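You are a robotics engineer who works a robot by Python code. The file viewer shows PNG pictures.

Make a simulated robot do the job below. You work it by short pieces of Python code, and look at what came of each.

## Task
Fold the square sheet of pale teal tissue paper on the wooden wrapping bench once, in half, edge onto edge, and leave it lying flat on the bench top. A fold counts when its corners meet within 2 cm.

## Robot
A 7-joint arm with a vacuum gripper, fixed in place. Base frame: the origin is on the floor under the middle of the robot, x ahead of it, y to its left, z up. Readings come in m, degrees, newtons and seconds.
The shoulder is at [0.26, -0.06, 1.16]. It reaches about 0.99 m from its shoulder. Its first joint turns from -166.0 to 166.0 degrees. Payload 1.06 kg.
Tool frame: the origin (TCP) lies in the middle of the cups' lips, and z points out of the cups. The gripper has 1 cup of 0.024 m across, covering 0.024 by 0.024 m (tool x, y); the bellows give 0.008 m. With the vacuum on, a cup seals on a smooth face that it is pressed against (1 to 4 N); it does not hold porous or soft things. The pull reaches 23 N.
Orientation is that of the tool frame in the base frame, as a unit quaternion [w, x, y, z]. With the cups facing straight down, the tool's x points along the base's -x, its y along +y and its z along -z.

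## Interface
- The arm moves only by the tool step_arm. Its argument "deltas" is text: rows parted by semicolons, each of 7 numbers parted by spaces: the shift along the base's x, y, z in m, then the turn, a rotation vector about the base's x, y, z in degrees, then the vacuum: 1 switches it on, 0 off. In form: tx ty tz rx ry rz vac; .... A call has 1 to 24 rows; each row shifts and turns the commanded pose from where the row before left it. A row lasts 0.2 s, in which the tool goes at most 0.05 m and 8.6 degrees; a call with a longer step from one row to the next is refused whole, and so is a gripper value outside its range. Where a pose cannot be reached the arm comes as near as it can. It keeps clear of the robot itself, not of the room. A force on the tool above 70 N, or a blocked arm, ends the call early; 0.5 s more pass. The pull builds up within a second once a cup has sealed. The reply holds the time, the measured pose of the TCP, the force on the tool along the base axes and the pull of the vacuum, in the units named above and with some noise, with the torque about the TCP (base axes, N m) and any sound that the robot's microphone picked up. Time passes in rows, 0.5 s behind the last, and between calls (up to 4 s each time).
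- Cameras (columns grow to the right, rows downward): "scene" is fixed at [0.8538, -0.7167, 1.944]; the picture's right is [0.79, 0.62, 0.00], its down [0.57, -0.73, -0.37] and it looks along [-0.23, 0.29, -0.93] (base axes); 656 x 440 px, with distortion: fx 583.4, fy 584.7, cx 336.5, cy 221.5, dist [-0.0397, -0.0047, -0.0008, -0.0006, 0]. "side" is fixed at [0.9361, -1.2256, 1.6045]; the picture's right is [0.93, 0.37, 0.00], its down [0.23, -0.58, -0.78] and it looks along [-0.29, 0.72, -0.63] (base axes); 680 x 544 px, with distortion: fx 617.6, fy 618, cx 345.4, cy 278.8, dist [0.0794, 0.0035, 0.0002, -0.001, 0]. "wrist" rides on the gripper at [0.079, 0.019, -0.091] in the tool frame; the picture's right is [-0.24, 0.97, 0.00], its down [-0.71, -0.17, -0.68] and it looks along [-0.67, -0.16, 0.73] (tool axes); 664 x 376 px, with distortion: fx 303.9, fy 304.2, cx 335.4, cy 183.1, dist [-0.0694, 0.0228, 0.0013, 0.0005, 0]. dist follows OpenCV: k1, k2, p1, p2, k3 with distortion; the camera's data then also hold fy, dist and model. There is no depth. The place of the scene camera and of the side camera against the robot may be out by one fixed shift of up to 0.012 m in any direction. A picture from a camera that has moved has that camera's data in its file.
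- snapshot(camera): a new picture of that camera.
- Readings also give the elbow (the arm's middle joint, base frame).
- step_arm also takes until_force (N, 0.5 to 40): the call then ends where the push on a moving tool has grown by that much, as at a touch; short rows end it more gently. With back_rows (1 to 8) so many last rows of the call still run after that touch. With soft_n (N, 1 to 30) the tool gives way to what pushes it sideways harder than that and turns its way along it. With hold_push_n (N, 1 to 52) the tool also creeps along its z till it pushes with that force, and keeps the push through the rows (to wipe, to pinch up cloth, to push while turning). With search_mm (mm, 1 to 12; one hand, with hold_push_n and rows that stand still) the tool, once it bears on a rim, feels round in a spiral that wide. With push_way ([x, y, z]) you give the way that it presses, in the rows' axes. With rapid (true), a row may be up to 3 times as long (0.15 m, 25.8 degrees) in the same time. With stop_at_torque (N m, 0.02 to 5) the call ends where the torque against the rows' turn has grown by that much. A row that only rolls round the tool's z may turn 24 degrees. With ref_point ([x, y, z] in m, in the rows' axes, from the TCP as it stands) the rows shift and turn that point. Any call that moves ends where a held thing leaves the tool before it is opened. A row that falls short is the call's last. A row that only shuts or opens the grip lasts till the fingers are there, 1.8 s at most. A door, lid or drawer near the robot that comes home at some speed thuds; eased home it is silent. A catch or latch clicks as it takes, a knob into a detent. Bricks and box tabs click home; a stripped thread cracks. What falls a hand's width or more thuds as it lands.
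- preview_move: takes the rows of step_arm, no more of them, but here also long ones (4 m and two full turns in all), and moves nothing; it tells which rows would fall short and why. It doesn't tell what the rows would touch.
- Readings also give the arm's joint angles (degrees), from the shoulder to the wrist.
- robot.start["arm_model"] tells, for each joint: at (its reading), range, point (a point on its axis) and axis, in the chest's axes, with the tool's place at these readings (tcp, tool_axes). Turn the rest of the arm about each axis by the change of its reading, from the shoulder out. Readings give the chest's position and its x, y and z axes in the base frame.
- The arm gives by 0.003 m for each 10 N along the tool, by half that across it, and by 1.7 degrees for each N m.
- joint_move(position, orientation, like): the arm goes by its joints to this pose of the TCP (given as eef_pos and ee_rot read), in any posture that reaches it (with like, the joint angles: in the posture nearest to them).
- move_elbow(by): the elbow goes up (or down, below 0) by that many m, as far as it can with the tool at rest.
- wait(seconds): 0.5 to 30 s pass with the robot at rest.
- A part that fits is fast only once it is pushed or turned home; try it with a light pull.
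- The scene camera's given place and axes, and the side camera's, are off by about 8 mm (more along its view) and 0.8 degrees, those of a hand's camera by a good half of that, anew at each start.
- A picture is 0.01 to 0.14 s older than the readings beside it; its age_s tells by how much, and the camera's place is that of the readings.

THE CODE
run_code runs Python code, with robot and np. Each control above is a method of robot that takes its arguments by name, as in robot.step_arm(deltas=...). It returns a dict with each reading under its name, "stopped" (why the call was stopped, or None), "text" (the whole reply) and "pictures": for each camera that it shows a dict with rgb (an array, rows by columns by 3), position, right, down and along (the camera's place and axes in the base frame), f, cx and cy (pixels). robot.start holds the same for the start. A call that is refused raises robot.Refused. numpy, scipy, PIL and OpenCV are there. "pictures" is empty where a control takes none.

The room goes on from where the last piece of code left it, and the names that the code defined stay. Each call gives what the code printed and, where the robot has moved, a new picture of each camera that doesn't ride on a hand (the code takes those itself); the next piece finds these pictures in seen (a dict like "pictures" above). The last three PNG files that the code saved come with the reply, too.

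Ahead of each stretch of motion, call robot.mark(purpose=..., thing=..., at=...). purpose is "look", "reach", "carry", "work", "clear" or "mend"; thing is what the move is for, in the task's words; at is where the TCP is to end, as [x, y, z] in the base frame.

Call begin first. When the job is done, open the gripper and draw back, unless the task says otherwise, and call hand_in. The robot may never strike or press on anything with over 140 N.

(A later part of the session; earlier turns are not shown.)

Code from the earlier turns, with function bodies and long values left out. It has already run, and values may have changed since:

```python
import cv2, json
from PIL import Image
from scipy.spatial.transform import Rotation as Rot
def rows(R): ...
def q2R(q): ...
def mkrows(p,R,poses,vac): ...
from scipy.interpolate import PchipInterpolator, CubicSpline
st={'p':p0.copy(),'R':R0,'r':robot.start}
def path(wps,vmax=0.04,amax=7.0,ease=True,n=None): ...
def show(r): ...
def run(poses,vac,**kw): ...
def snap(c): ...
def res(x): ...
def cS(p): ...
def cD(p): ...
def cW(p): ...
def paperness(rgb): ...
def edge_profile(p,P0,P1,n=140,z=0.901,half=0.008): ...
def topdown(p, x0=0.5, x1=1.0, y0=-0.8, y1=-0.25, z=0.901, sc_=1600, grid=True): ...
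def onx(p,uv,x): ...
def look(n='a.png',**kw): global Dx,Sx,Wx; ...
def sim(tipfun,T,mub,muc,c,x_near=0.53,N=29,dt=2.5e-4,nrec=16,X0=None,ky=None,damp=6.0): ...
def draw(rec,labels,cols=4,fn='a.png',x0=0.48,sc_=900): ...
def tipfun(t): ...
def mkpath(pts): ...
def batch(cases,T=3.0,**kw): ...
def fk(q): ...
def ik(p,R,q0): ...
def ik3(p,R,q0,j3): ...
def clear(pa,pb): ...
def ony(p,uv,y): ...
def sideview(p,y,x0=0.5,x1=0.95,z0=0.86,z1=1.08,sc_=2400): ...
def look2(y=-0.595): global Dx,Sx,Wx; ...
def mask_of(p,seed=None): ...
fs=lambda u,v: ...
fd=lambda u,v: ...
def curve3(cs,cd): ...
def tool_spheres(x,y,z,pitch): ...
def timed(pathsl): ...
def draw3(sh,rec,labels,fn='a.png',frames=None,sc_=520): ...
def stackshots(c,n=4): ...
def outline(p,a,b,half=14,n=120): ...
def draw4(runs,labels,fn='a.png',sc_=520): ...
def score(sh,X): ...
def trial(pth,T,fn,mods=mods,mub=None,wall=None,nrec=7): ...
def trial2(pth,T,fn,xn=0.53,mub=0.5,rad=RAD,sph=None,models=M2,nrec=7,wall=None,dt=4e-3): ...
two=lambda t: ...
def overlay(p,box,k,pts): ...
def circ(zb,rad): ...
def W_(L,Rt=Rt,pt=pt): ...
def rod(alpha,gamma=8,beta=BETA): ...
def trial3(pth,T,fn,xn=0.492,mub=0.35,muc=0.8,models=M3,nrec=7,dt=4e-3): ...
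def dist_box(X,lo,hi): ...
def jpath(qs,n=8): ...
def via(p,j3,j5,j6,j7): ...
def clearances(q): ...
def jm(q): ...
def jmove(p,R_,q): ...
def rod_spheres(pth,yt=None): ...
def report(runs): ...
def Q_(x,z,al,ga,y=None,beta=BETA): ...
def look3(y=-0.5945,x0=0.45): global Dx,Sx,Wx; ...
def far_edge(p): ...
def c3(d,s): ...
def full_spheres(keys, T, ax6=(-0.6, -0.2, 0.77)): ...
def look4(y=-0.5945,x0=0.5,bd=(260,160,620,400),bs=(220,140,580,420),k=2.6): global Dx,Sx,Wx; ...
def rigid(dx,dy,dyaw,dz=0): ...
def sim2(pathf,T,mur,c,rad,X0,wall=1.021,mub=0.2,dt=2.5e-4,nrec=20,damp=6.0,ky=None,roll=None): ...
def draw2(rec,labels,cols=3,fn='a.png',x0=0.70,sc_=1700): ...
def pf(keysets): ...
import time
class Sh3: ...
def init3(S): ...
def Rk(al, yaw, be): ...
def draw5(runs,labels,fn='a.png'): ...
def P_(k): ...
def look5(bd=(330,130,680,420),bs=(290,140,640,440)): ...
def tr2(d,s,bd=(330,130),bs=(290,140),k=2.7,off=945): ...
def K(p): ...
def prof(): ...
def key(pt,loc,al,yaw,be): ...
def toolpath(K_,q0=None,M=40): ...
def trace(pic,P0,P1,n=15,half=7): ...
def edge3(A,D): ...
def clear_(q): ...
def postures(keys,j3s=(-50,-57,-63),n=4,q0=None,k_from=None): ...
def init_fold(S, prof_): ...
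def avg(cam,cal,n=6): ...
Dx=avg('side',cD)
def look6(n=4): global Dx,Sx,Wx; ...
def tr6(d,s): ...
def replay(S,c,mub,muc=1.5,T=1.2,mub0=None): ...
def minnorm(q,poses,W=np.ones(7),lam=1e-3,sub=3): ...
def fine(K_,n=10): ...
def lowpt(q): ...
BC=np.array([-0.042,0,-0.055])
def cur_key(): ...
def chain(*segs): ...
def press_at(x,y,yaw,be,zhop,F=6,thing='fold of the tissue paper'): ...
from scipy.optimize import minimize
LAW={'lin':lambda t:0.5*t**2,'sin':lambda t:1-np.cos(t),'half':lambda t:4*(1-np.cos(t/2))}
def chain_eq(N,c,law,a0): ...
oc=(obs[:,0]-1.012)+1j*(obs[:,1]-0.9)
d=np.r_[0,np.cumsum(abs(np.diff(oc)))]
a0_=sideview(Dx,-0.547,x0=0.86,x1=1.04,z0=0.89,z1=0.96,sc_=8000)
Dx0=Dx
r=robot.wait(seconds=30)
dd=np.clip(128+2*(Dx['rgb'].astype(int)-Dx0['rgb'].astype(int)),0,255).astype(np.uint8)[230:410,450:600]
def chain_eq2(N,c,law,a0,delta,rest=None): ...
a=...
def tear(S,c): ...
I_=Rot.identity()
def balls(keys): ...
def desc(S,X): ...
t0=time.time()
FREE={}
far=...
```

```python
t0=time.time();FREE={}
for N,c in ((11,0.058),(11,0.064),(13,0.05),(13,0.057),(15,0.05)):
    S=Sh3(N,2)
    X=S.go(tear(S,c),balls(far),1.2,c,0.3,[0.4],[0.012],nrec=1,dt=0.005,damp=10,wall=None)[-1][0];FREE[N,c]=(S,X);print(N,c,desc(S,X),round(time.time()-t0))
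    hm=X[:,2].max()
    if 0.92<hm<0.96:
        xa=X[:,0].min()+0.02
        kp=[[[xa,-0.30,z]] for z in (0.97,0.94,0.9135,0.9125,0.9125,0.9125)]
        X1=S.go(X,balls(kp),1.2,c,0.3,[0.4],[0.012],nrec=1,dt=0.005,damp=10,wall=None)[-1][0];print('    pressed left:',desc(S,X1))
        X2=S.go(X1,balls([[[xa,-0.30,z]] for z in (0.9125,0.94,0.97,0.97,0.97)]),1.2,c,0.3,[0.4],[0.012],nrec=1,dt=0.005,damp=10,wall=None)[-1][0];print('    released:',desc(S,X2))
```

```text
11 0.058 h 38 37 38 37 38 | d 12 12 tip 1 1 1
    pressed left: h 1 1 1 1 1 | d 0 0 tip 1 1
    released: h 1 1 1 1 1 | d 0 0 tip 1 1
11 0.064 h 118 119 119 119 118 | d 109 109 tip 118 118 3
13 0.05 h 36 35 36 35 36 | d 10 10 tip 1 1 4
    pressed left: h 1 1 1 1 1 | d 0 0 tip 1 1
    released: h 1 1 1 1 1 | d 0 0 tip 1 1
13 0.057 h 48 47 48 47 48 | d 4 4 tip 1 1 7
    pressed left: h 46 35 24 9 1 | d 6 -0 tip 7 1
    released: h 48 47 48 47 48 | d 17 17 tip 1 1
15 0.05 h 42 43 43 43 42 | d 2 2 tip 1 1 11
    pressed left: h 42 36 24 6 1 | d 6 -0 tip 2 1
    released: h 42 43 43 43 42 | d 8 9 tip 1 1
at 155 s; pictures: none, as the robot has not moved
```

```python
class Sh4(Sh3):
    """dihedral hinges: moment = k*law(theta-rest); K only as the implicit stiffness"""
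    def setup(s,law='lin',yld=None):
        ed={}
        for t in s.T:
            for k in range(3): ed.setdefault(tuple(sorted((t[k],t[(k+1)%3]))),[]).append((t[k],t[(k+1)%3],t[(k+2)%3]))
        s.Hn=np.array([(o[0][0],o[0][1],o[0][2],o[1][2]) for o in ed.values() if len(o)==2]);s.kw=(np.linalg.norm(s.U[s.Hn[:,1]]-s.U[s.Hn[:,0]],axis=1)/s.h)**2
        s.law=law;s.yld=yld;s.rest=np.zeros(len(s.Hn));s.prev=None;outer=s
        class KK:
            def __matmul__(k,X): return outer.grad(X)
        s.K=KK();return s
    def grad(s,X):
        a,b,c,d_=[X[s.Hn[:,i]] for i in range(4)];e=b-a;l=np.linalg.norm(e,axis=1)[:,None];n1=np.cross(e,c-a);n2=np.cross(d_-a,e)
        A1=(n1*n1).sum(1)[:,None];A2=(n2*n2).sum(1)[:,None];th=np.arctan2((np.cross(n2,n1)*e/l).sum(1),(n1*n2).sum(1))
        if s.prev is not None: th=s.prev+(th-s.prev+np.pi)%(2*np.pi)-np.pi
        s.prev=th
        if s.yld: e_=th-s.rest;s.rest+=e_-np.clip(e_,-s.yld,s.yld)
        x=th-s.rest;M=s.kw*(x if s.law=='lin' else 2*np.sin(x/2))+30*np.sign(th)*np.maximum(np.abs(th)-3.09,0)
        gc=l*n1/A1;gd=l*n2/A2;tc=((c-a)*e).sum(1)[:,None]/l**2;td=((d_-a)*e).sum(1)[:,None]/l**2
        G=np.zeros_like(X)
        for i,g in enumerate((-(1-tc)*gc-(1-td)*gd,-tc*gc-td*gd,gc,gd)): np.add.at(G,s.Hn[:,i],M[:,None]*g)
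        return G
S=Sh4(7,2).setup();Xt=S.U+np.random.randn(49,3)*[0,0,1e-4];print(np.abs(S.grad(Xt)-Sh3(7,2).K@Xt)[:,2].max(),np.abs(Sh3(7,2).K@Xt).max())
def boxb(xa,y,zs): return balls([[[xa+0.008,y,z+0.005],[xa+0.02,y,z+0.005],[xa+0.033,y,z+0.005]] for z in zs])
def scen(S,c,dt=0.002):
    go=lambda X,f,T:S.go(X,f,T,c,0.25,[0.4]*3,[0.005]*3,nrec=1,dt=dt,damp=10,wall=None)[-1][0]
    X=tear(S,c)
    if S.yld is not None:
        mid=(np.abs(S.U[S.Hn[:,0],0]-0.14)<1e-6)&(np.abs(S.U[S.Hn[:,1],0]-0.14)<1e-6);S.grad(X);S.rest[:]=0;S.rest[mid]=np.sign(S.prev[mid])*(3.05-S.yld)
    X=go(X,boxb(0.87,-0.3,[1.1,1.1]),1.2);print('   free',desc(S,X))
    if X[:,2].max()>0.97: return
    xa=X[:,0].min()-0.004
    X=go(X,boxb(xa,-0.30,[0.96,0.93,0.9015,0.9012,0.9012,0.9012]),1.5);print('   left',desc(S,X))
    X=go(X,boxb(xa,-0.30,[0.9012,0.93,0.96,0.96,0.96]),1.5);print('   rel ',desc(S,X))
t0=time.time()
for N,dg,c,law,y in ((7,2,0.052,'lin',None),(7,0,0.052,'lin',None),(7,2,0.06,'half',None),(9,2,0.047,'lin',None),(9,2,0.063,'lin',1.3),(13,2,0.063,'lin',1.0)):
    print(N,dg,c,law,y,round(time.time()-t0));scen(Sh4(N,dg).setup(law,y),c)
```

```text
0.0001091685883620741 2.398766691985227
7 2 0.052 lin None 0
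   free h 37 36 36 36 37 | d 25 25 tip 1 1
   left h 38 32 21 3 1 | d 13 -0 tip 1 1
   rel  h 37 36 36 36 37 | d 25 25 tip 1 1
7 0 0.052 lin None 7
   free h 46 46 45 38 31 | d 48 -4 tip 17 1
   left h 28 25 17 1 2 | d 12 -1 tip 5 1
   rel  h 61 60 52 49 46 | d 106 27 tip 57 1
7 2 0.06 half None 13
   free h 38 37 37 37 38 | d 15 15 tip 1 1
   left h 40 34 21 3 1 | d 9 -0 tip 8 1
   rel  h 38 37 37 37 38 | d 15 15 tip 1 1
9 2 0.047 lin None 19
   free h 41 41 41 41 41 | d 2 2 tip 1 1
   left h 45 36 26 11 1 | d 7 -0 tip 3 1
   rel  h 40 41 41 41 41 | d 12 10 tip 1 1
9 2 0.063 lin 1.3 27
   free h 17 18 18 18 17 | d 2 2 tip 1 1
   left h 19 16 13 6 1 | d 2 -0 tip 1 1
   rel  h 17 18 18 17 17 | d 2 2 tip 1 1
13 2 0.063 lin 1.0 36
   free h 13 14 14 14 13 | d 1 1 tip 1 1
   left h 13 14 12 8 1 | d 1 0 tip 1 1
   rel  h 13 14 14 14 13 | d 1 1 tip 1 1
at 155 s; pictures: none, as the robot has not moved
```

```python
kA=key((0.903,-0.38,0.953),BC,90,22,11);kB=key((0.906,-0.445,0.945),BC,90,21,8);kC=key((0.905,-0.452,0.925),BC,90,21,7.5);kD=key((0.903,-0.452,0.905),BC,90,21,7.5);kE=key((0.903,-0.452,0.894),BC,90,21,9.5)
ps=chain(([kA,kB,kC,kD],dict(vmax=0.016,amax=3)));qs=minnorm(st['r']['joint angles'],ps+[P_(kE)]);print(len(ps));
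for q in qs[-3:]: print(q.round(0),clear_(q),lowpt(q))
pv=robot.preview_move(deltas=rows(mkrows(st['p'],st['R'],ps,0)))['text'];assert 'every row' in pv,pv
assert lowpt(qs[-1])[0][2]>0.907
robot.mark(purpose='work',thing='fold of the tissue paper',at=[float(v) for v in key((0.903,-0.452,0.9),BC,90,21,8.5)[:3]])
run(ps,0);mid=overlay(cD(snap('side')),(450,230,600,410),6,[])
run(path([P_(kE)],n=8,ease=False),0,until_force=8)
print('BC',np.array(st['r']['eef_pos'])+q2R(st['r']['ee_rot']).apply(BC));look6(1);print(lowpt(np.array(st['r']['joint angles'])));Image.fromarray(mid).save('c.png')
```

```text
13
[  -5.   85.  -56.   84. -114.   26.   12.] wc [ 0.855 -0.325  0.971] e [-0.9  -0.38  0.2 ] hous 0.922 fore 0.939 cam [ 0.871 -0.428  1.045] box 0.910 (array([ 0.89 , -0.31 ,  0.922]), array([ 0.82 , -0.339,  0.938]))
[  -5.   85.  -56.   84. -114.   26.   12.] wc [ 0.854 -0.325  0.965] e [-0.9  -0.38  0.21] hous 0.916 fore 0.934 cam [ 0.87  -0.428  1.04 ] box 0.905 (array([ 0.889, -0.31 ,  0.916]), array([ 0.82 , -0.339,  0.932]))
[  -4.   85.  -55.   83. -114.   25.   12.] wc [ 0.855 -0.327  0.959] e [-0.9  -0.38  0.2 ] hous 0.910 fore 0.928 cam [ 0.872 -0.433  1.03 ] box 0.894 (array([ 0.89 , -0.312,  0.91 ]), array([ 0.82 , -0.341,  0.926]))
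time: 158.3 | eef_pos: [0.9233, -0.5082, 0.9342] | ee_rot: [0.374, 0.621, -0.427, 0.541] | contact_force: [0.3, -0.3, 1.2] | torque: [0.05, 0.04, -0.02] | pull: 0.0 | joint angles: [-4.7, 85.4, -56.1, 84.3, -113.5, 26.0, 12.0] | elbow: [0.6719, -0.0616, 1.1726] | joints allow a turn about the tool's z of: [220.0, -250.0] | chest position: [0.2612, 0.0003, 1.1584] | chest axes: [[1.0, -0.0001, -0.0013], [0.0001, 1.0, 0.0006], [0.0013, -0.0006, 1.0]]
time: 160.1 | eef_pos: [0.9232, -0.5083, 0.932] | ee_rot: [0.37, 0.624, -0.43, 0.538] | contact_force: [0.7, 0.0, 2.5] | torque: [0.18, 0.02, 0.0] | pull: 0.1 | joint angles: [-4.4, 85.0, -55.7, 84.3, -114.2, 25.5, 12.2] | elbow: [0.6771, -0.062, 1.1736] | joints allow a turn about the tool's z of: [220.0, -250.0] | chest position: [0.2612, 0.0004, 1.1584] | chest axes: [[1.0, 0.0, -0.0013], [0.0, 1.0, 0.0005], [0.0013, -0.0005, 1.0]] | stopped in row 4: the force on the tool changed by as much as was asked; the commanded pose now lies on the row's line, as far along as the tool got
BC [ 0.90160492 -0.45167307  0.89859276]
wc [ 0.853 -0.325  0.964] e [-0.9  -0.38  0.21] hous 0.916 fore 0.933 cam [ 0.869 -0.43   1.037] box 0.902
(array([ 0.888, -0.311,  0.916]), array([ 0.819, -0.34 ,  0.932]))
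at 160 s; pictures: scene, side, a.png, b.png, c.png
```

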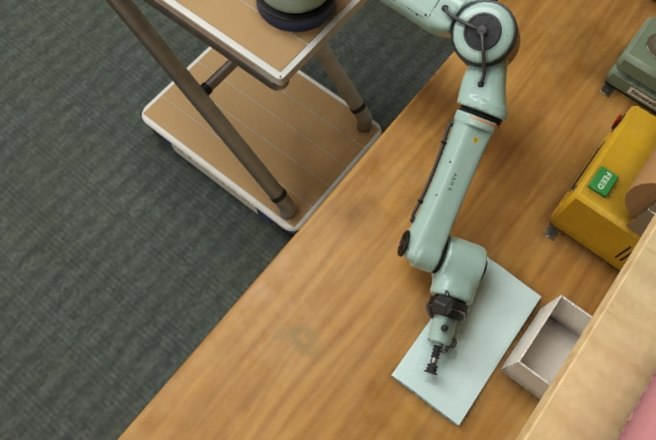

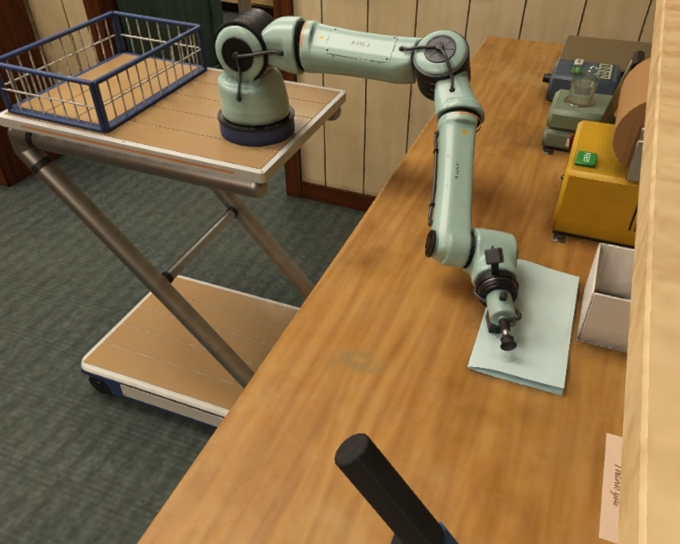

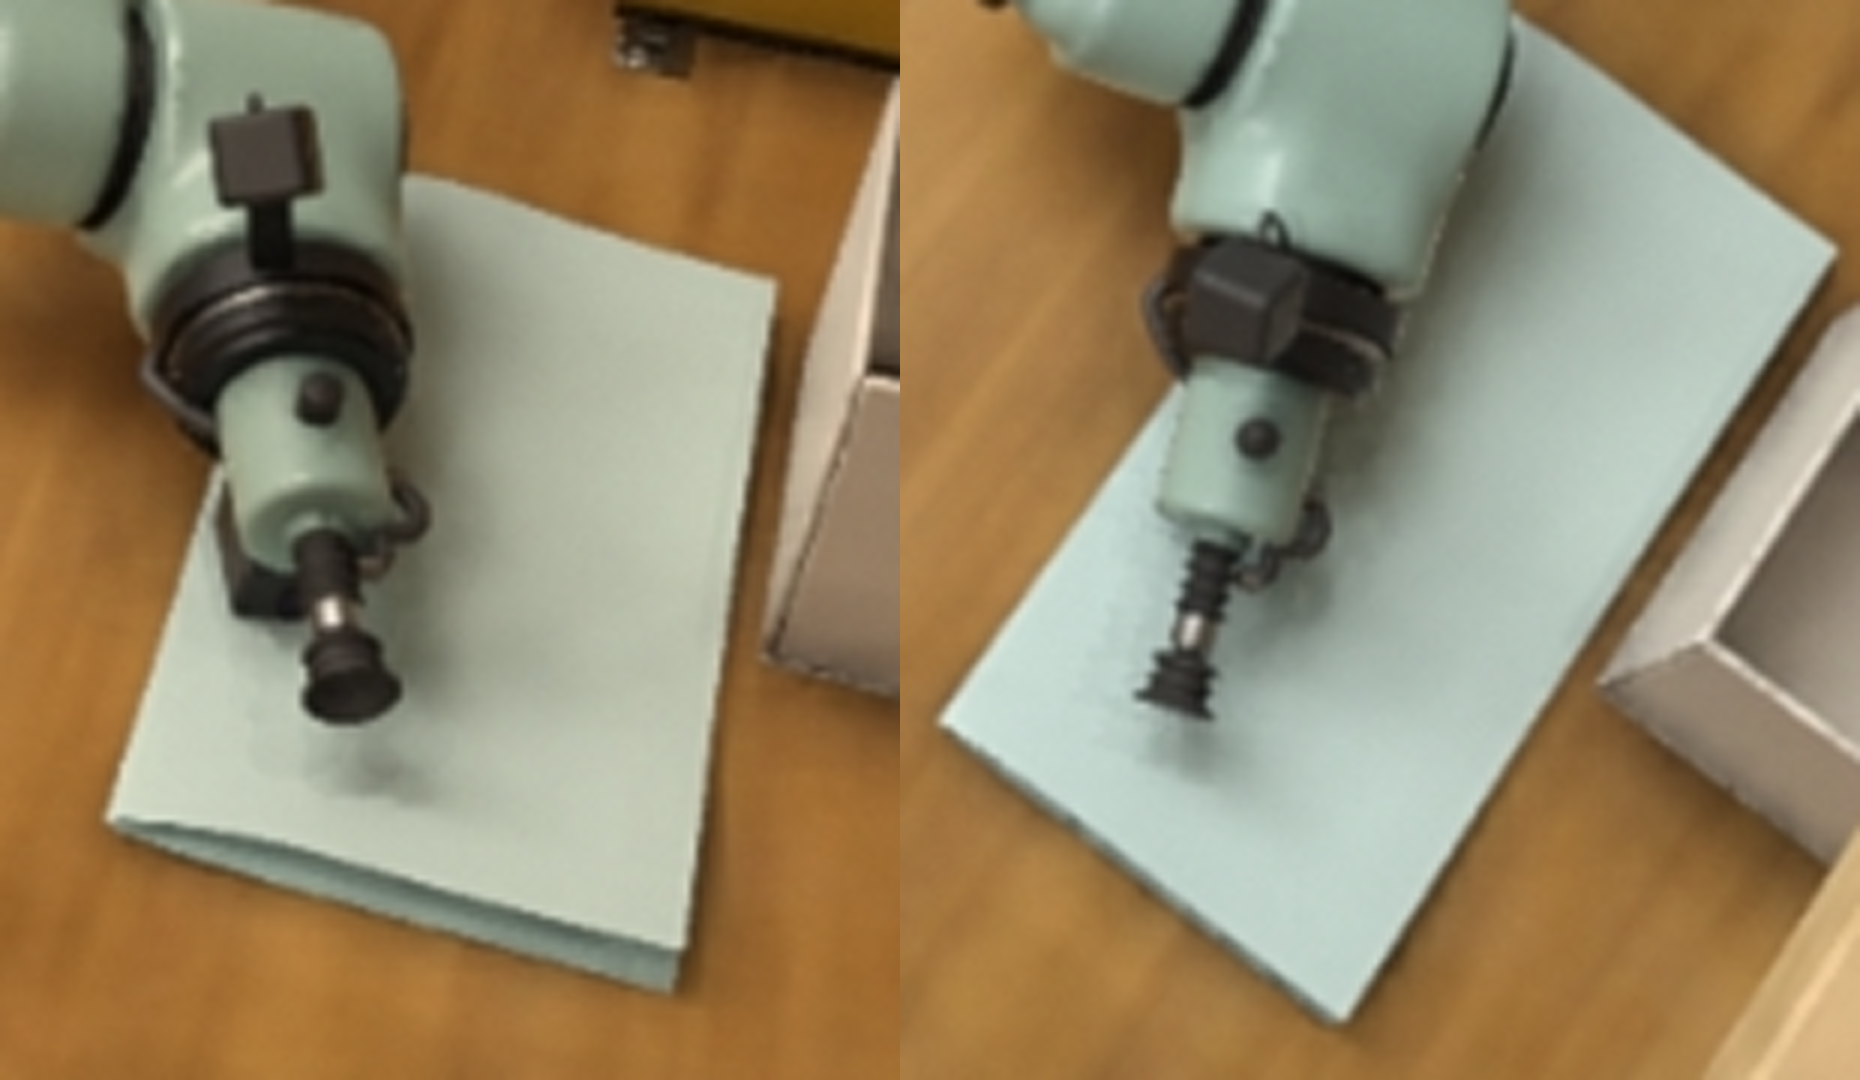

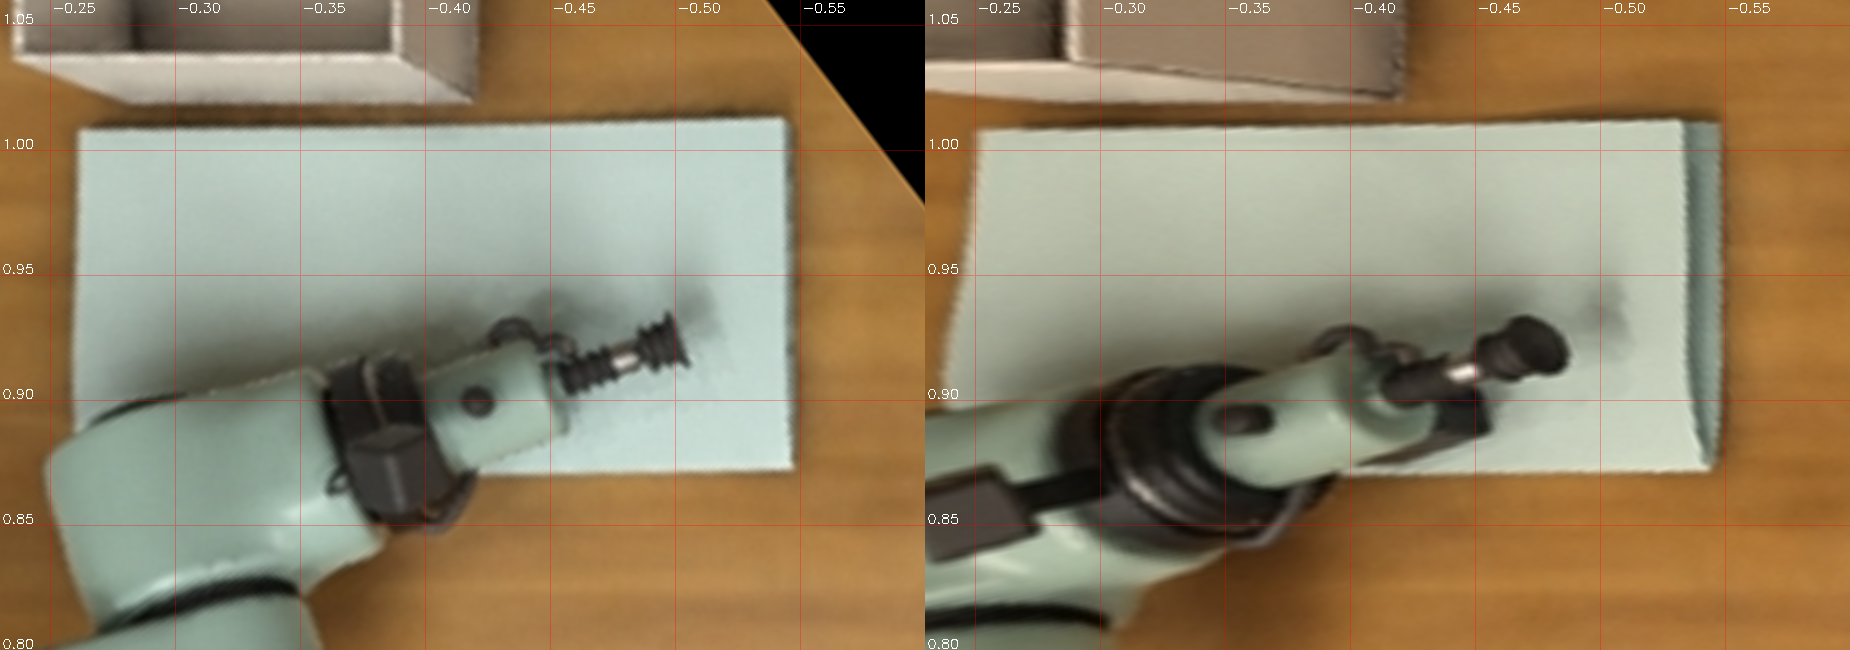

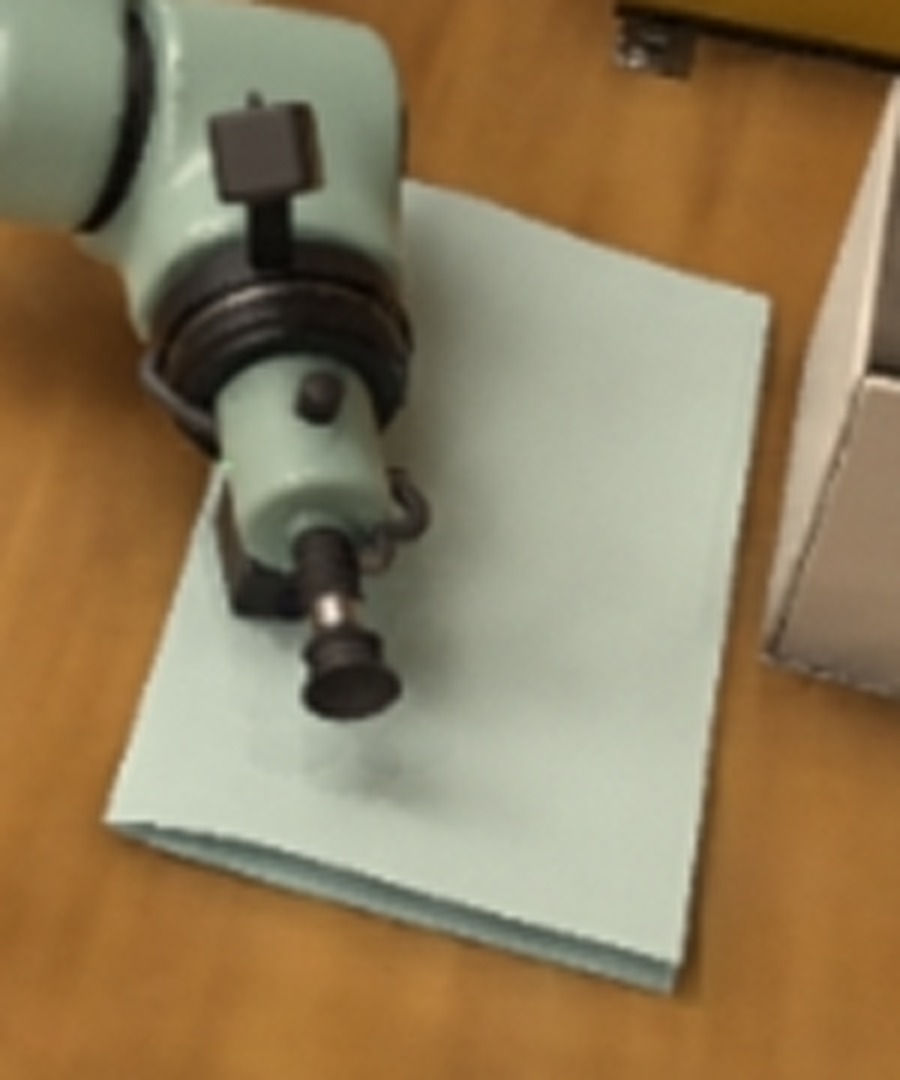

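```python
k=cur_key();b=np.array(k[:3])+Rk(*k[3:]).apply(BC);print(b,np.round(k,3))
k40=key((b[0],b[1],0.925),BC,90,21,k[5]);k41=key((b[0],b[1],0.958),BC,90,21,k[5])
robot.mark(purpose='clear',thing='fold of the tissue paper',at=[float(v) for v in k41[:3]])
run(chain(([k40],dict(vmax=0.0022,ease=False)),([k41],dict(vmax=0.005,ease=False))),0)
r=robot.wait(seconds=2)
look6(4);a=sideview(Dx,-0.547,x0=0.86,x1=1.04,z0=0.89,z1=0.96,sc_=8000);b_=sideview(Dx,-0.266,x0=0.86,x1=1.04,z0=0.89,z1=0.96,sc_=8000)
Image.fromarray(np.vstack([a,b_])).save('c.png')
```

```text
[ 0.90127587 -0.45118569  0.89965362] [ 0.923 -0.508  0.932 90.    21.     9.5  ]
time: 164.3 | eef_pos: [0.9246, -0.5062, 0.9909] | ee_rot: [0.372, 0.622, -0.429, 0.539] | contact_force: [-0.3, -0.8, 0.1] | torque: [-0.03, -0.03, 0.01] | pull: 0.1 | joint angles: [-5.4, 78.6, -56.8, 87.8, -118.4, 24.4, 11.5] | elbow: [0.6726, -0.0542, 1.2196] | joints allow a turn about the tool's z of: [230.0, -240.0] | chest position: [0.2612, 0.0004, 1.1584] | chest axes: [[1.0, 0.0, -0.0013], [0.0, 1.0, 0.0005], [0.0013, -0.0005, 1.0]]
wc [ 0.854 -0.324  1.022] e [-0.91 -0.38  0.2 ] hous 0.974 fore 0.991 cam [ 0.87  -0.428  1.096] box 0.961
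at 166 s; pictures: scene, side, a.png, b.png, c.png
```

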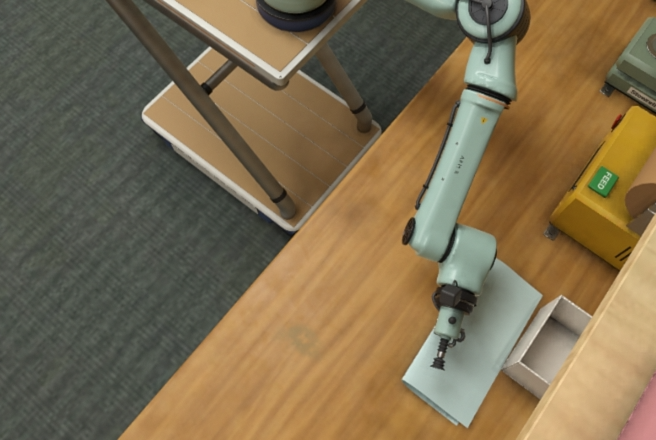

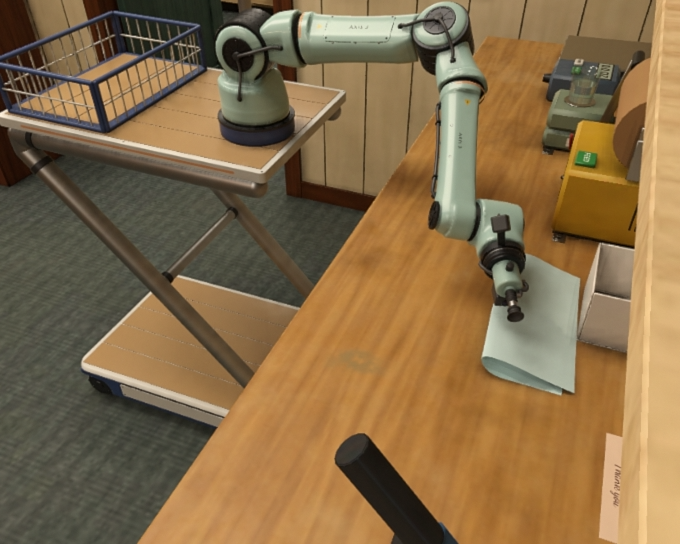

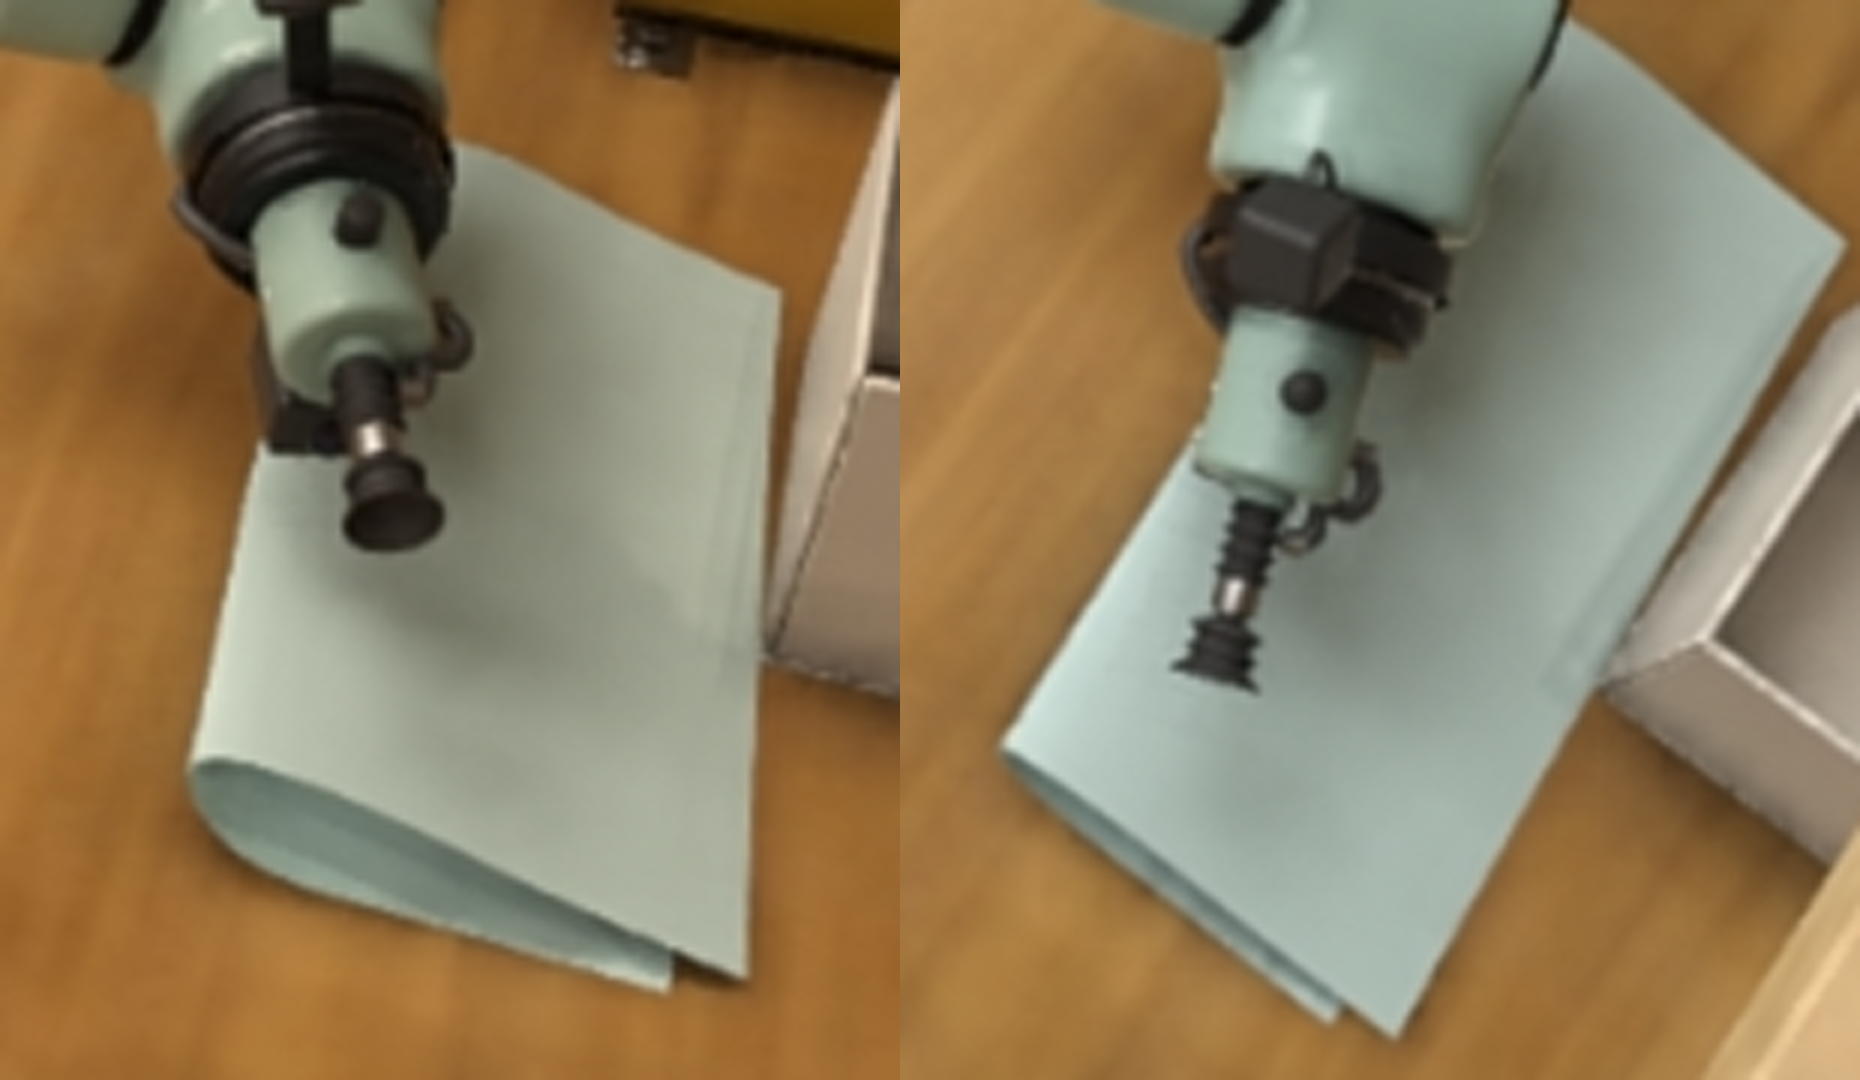

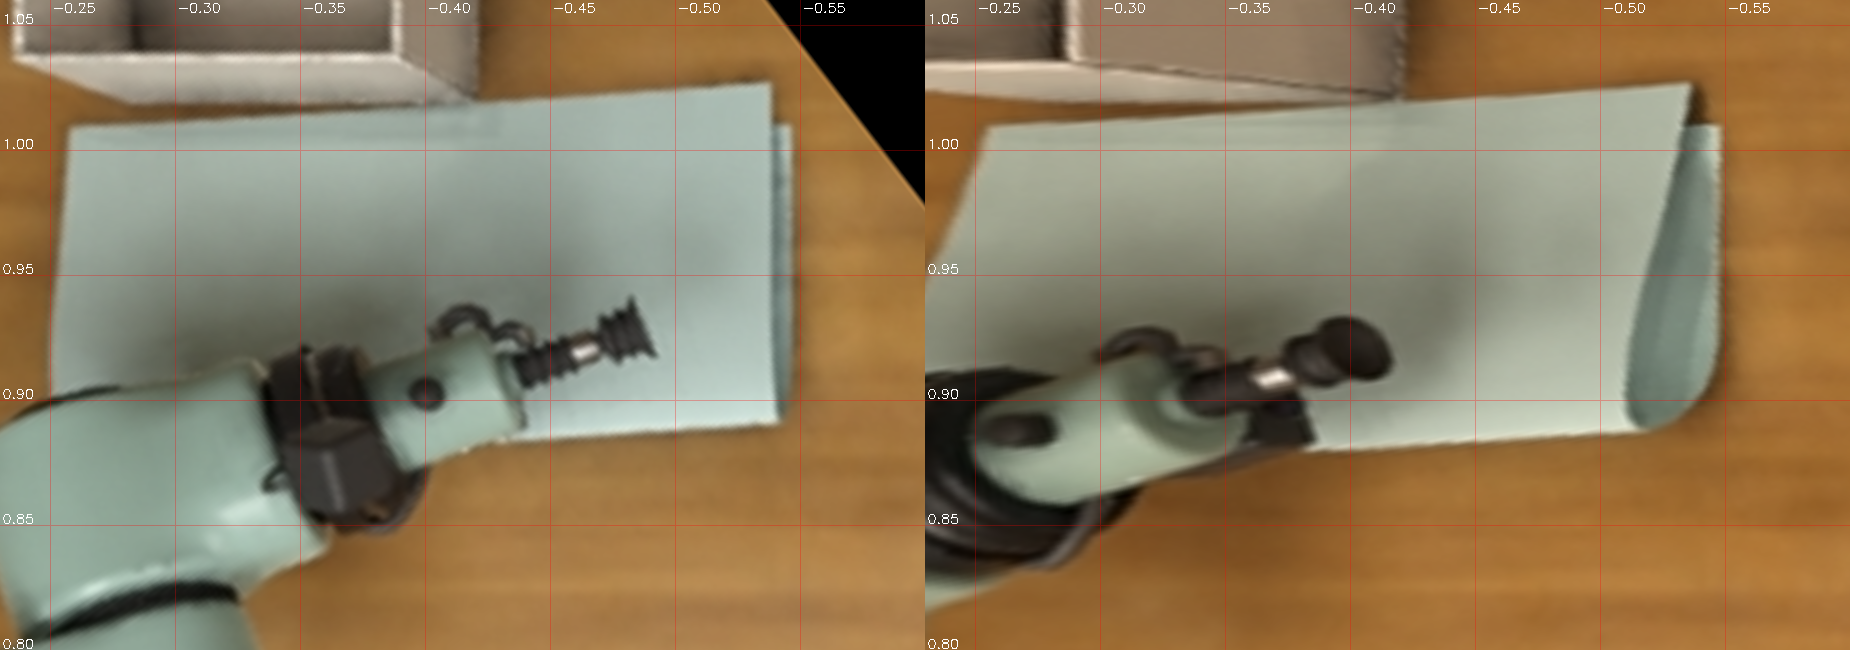

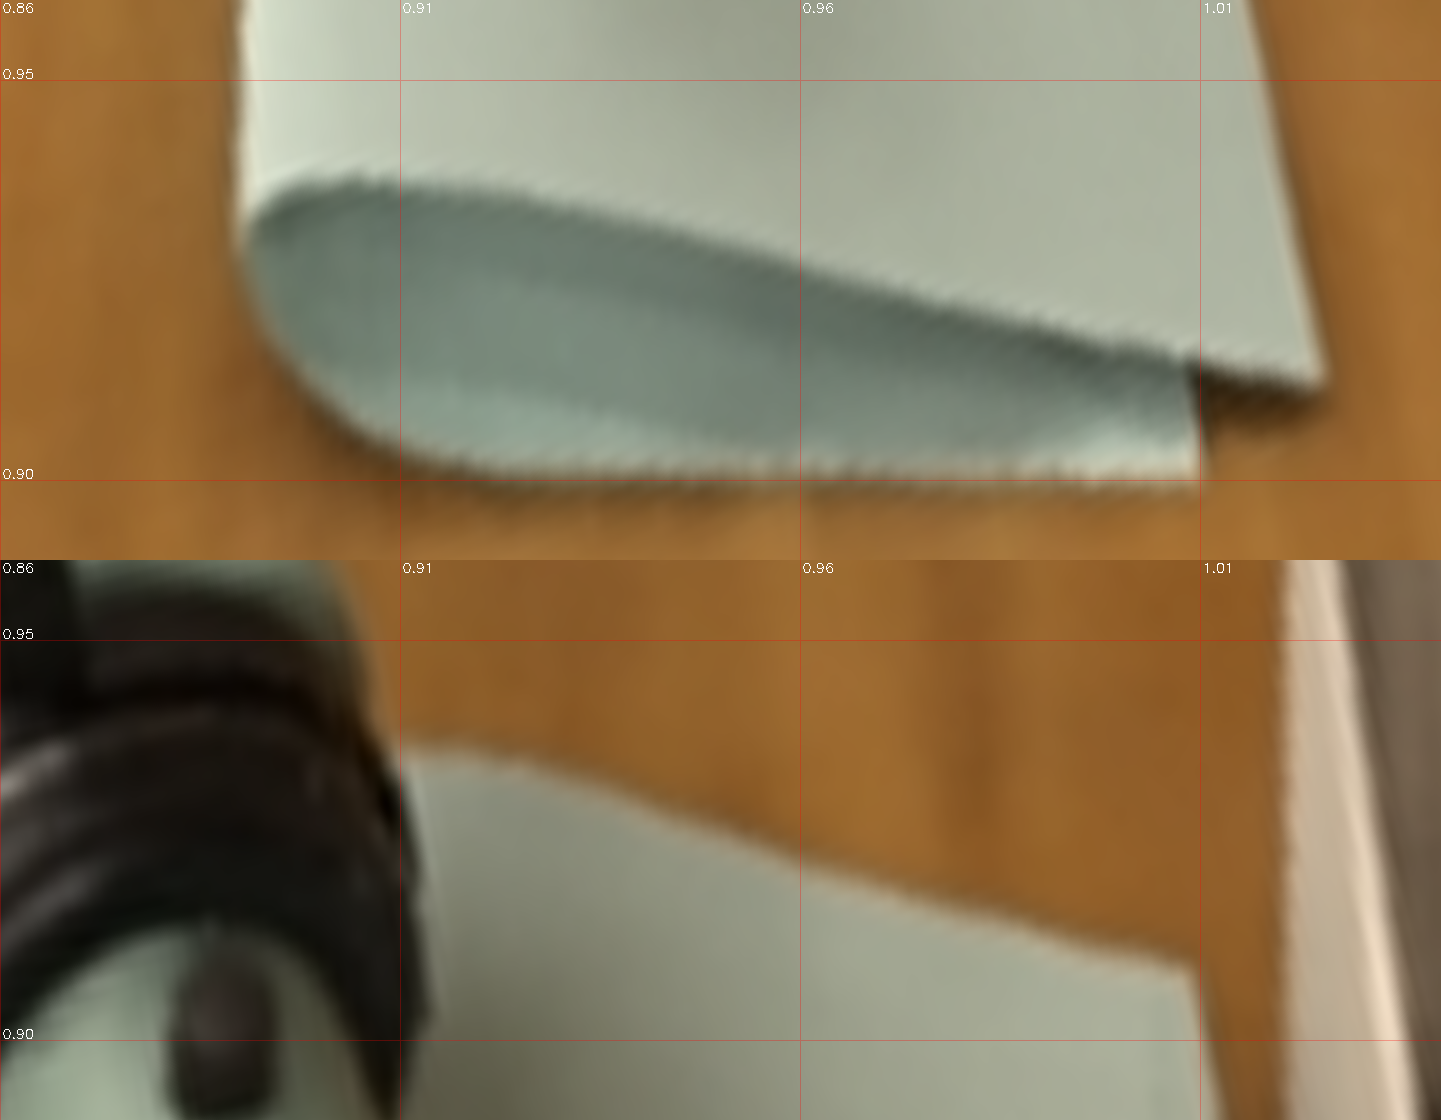

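```python
print('A',tr6((782,290),(1846,243)),'C',tr6((671,993),(1334,1025)),'D',tr6((748,980),(1398,1039)))
def cupkey(pt,al,yaw,be):
    y_,b_=np.radians(yaw),np.radians(be);return tuple(np.array(pt)+0.012*np.array([np.sin(y_)*np.sin(b_),-np.cos(y_)*np.sin(b_),np.cos(b_)]))+(al,yaw,be)
for al,yaw,be in ((45,26,38),(35,26,33),(25,26,28),(50,30,45)):
    Ks=[cupkey((0.905,-0.45,0.975),(al+90)/2,24,(be+9)/2),cupkey((0.897,-0.412,0.955),al,yaw,be),cupkey((0.894,-0.412,0.901),al,yaw,be)]
    qs=minnorm(st['r']['joint angles'],fine([cur_key()]+Ks));print((al,yaw,be),'max step',np.abs(np.diff(qs,axis=0)).max().round(1))
    for i in (9,19,29): print('  ',qs[i].round(0),clear_(qs[i]))
```

```text
A (array([ 1.00906554, -0.25962954,  0.90415017]), [array([-0.3, -0. ]), array([0.2, 0.1])]) C (array([ 1.0112276 , -0.54523708,  0.89863915]), [array([0.2, 0. ]), array([-0.1, -0.1])]) D (array([ 1.02729612, -0.53785213,  0.90265333]), [array([0.1, 0. ]), array([-0.1, -0.1])])
(45, 26, 38) max step 2.1
   [  -2.   64.  -42.   96. -130.   22.   29.] wc [ 0.833 -0.288  1.065] e [-0.89 -0.45  0.11] hous 1.020 fore 1.029 cam [ 0.83  -0.414  1.095] box 0.968
   [   3.   58.  -32.   99. -126.   14.   39.] wc [ 0.832 -0.278  1.086] e [-0.92 -0.38 -0.08] hous 1.043 fore 1.039 cam [ 0.807 -0.403  1.066] box 0.968
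   [   6.   62.  -28.   97. -129.   18.   43.] wc [ 0.829 -0.278  1.032] e [-0.91 -0.42 -0.02] hous 0.991 fore 0.990 cam [ 0.804 -0.403  1.012] box 0.914
(35, 26, 33) max step 2.5
   [  -2.   64.  -42.   97. -129.   25.   34.] wc [ 0.832 -0.285  1.057] e [-0.89 -0.44  0.1 ] hous 1.013 fore 1.021 cam [ 0.822 -0.41   1.087] box 0.966
   [   4.   58.  -29.  100. -127.   22.   50.] wc [ 0.827 -0.269  1.073] e [-0.92 -0.4  -0.07] hous 1.030 fore 1.026 cam [ 0.793 -0.391  1.05 ] box 0.966
   [   6.   63.  -26.   98. -130.   25.   54.] wc [ 0.824 -0.269  1.019] e [-0.9  -0.43 -0.01] hous 0.979 fore 0.978 cam [ 0.79  -0.391  0.996] box 0.912
(25, 26, 28) max step 2.9
   [  -2.   65.  -41.   97. -129.   29.   39.] wc [ 0.83  -0.282  1.049] e [-0.89 -0.44  0.1 ] hous 1.005 fore 1.013 cam [ 0.814 -0.406  1.079] box 0.964
   [   5.   58.  -27.  101. -128.   29.   62.] wc [ 0.823 -0.26   1.059] e [-0.91 -0.41 -0.05] hous 1.016 fore 1.014 cam [ 0.782 -0.379  1.03 ] box 0.965
   [   6.   64.  -25.   98. -130.   32.   66.] wc [ 0.82  -0.26   1.005] e [-0.9  -0.44  0.01] hous 0.964 fore 0.965 cam [ 0.779 -0.379  0.976] box 0.911
(50, 30, 45) max step 1.8
   [  -1.   63.  -42.   96. -130.   18.   26.] wc [ 0.836 -0.294  1.076] e [-0.89 -0.45  0.09] hous 1.032 fore 1.039 cam [ 0.836 -0.42   1.1  ] box 0.972
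   [   7.   56.  -30.   97. -131.    6.   33.] wc [ 0.831 -0.298  1.104] e [-0.9  -0.42 -0.09] hous 1.060 fore 1.055 cam [ 0.819 -0.423  1.076] box 0.974
   [  11.   60.  -24.   95. -134.   12.   35.] wc [ 0.828 -0.298  1.05 ] e [-0.89 -0.45 -0.06] hous 1.007 fore 1.004 cam [ 0.816 -0.423  1.022] box 0.920
at 166 s; pictures: none, as the robot has not moved
```

```python
O_=(45,26,38)
Ks=[cupkey((0.905,-0.455,0.975),67,24,24),cupkey((0.898,-0.414,0.955),*O_),cupkey((0.897,-0.412,0.935),*O_),cupkey((0.894,-0.412,0.906),*O_)]
ps=chain((Ks[:2],dict(vmax=0.02,amax=7,ease=False)),(Ks[2:],dict(vmax=0.008,ease=False)));print(len(ps))
pv=robot.preview_move(deltas=rows(mkrows(st['p'],st['R'],ps,0)))['text'];assert 'every row' in pv,pv
robot.mark(purpose='work',thing='fold of the tissue paper',at=[float(v) for v in cupkey((0.894,-0.412,0.9),*O_)[:3]])
run(ps,0)
run(path([P_(cupkey((0.894,-0.412,0.891),*O_))],n=10,ease=False),0,until_force=6)
look6(1);print(np.array(st['r']['eef_pos'])-cupkey((0,0,0),*O_)[:3])
```

```text
15
time: 169.8 | eef_pos: [0.8987, -0.4178, 0.9158] | ee_rot: [-0.082, -0.516, 0.731, -0.439] | contact_force: [0.5, -1.2, 0.3] | torque: [-0.01, 0.02, -0.02] | pull: 0.1 | joint angles: [4.3, 62.3, -29.4, 97.2, -125.1, 18.6, 40.8] | elbow: [0.6389, -0.1083, 1.3219] | joints allow a turn about the tool's z of: [210.0, -260.0] | chest position: [0.2612, 0.0003, 1.1584] | chest axes: [[1.0, 0.0, -0.0013], [0.0, 1.0, 0.0006], [0.0013, -0.0006, 1.0]]
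time: 172.6 | eef_pos: [0.8976, -0.4168, 0.9053] | ee_rot: [-0.082, -0.516, 0.732, -0.438] | contact_force: [-1.0, -0.2, 4.2] | torque: [0.05, 0.0, 0.01] | pull: 0.1 | joint angles: [4.7, 63.4, -28.9, 96.8, -126.1, 19.1, 42.1] | elbow: [0.6415, -0.1058, 1.3137] | joints allow a turn about the tool's z of: [210.0, -260.0] | chest position: [0.261, 0.0005, 1.1585] | chest axes: [[1.0, 0.0, -0.0012], [0.0, 1.0, 0.0005], [0.0012, -0.0005, 1.0]] | stopped in row 10: the force on the tool changed by as much as was asked; the commanded pose now lies on the row's line, as far along as the tool got
wc [ 0.832 -0.272  1.026] e [-0.92 -0.4  -0.03] hous 0.985 fore 0.983 cam [ 0.804 -0.397  1.009] box 0.909
[ 0.89436134 -0.41015977  0.89584387]
at 173 s; pictures: scene, side, a.png, b.png, c.png
```

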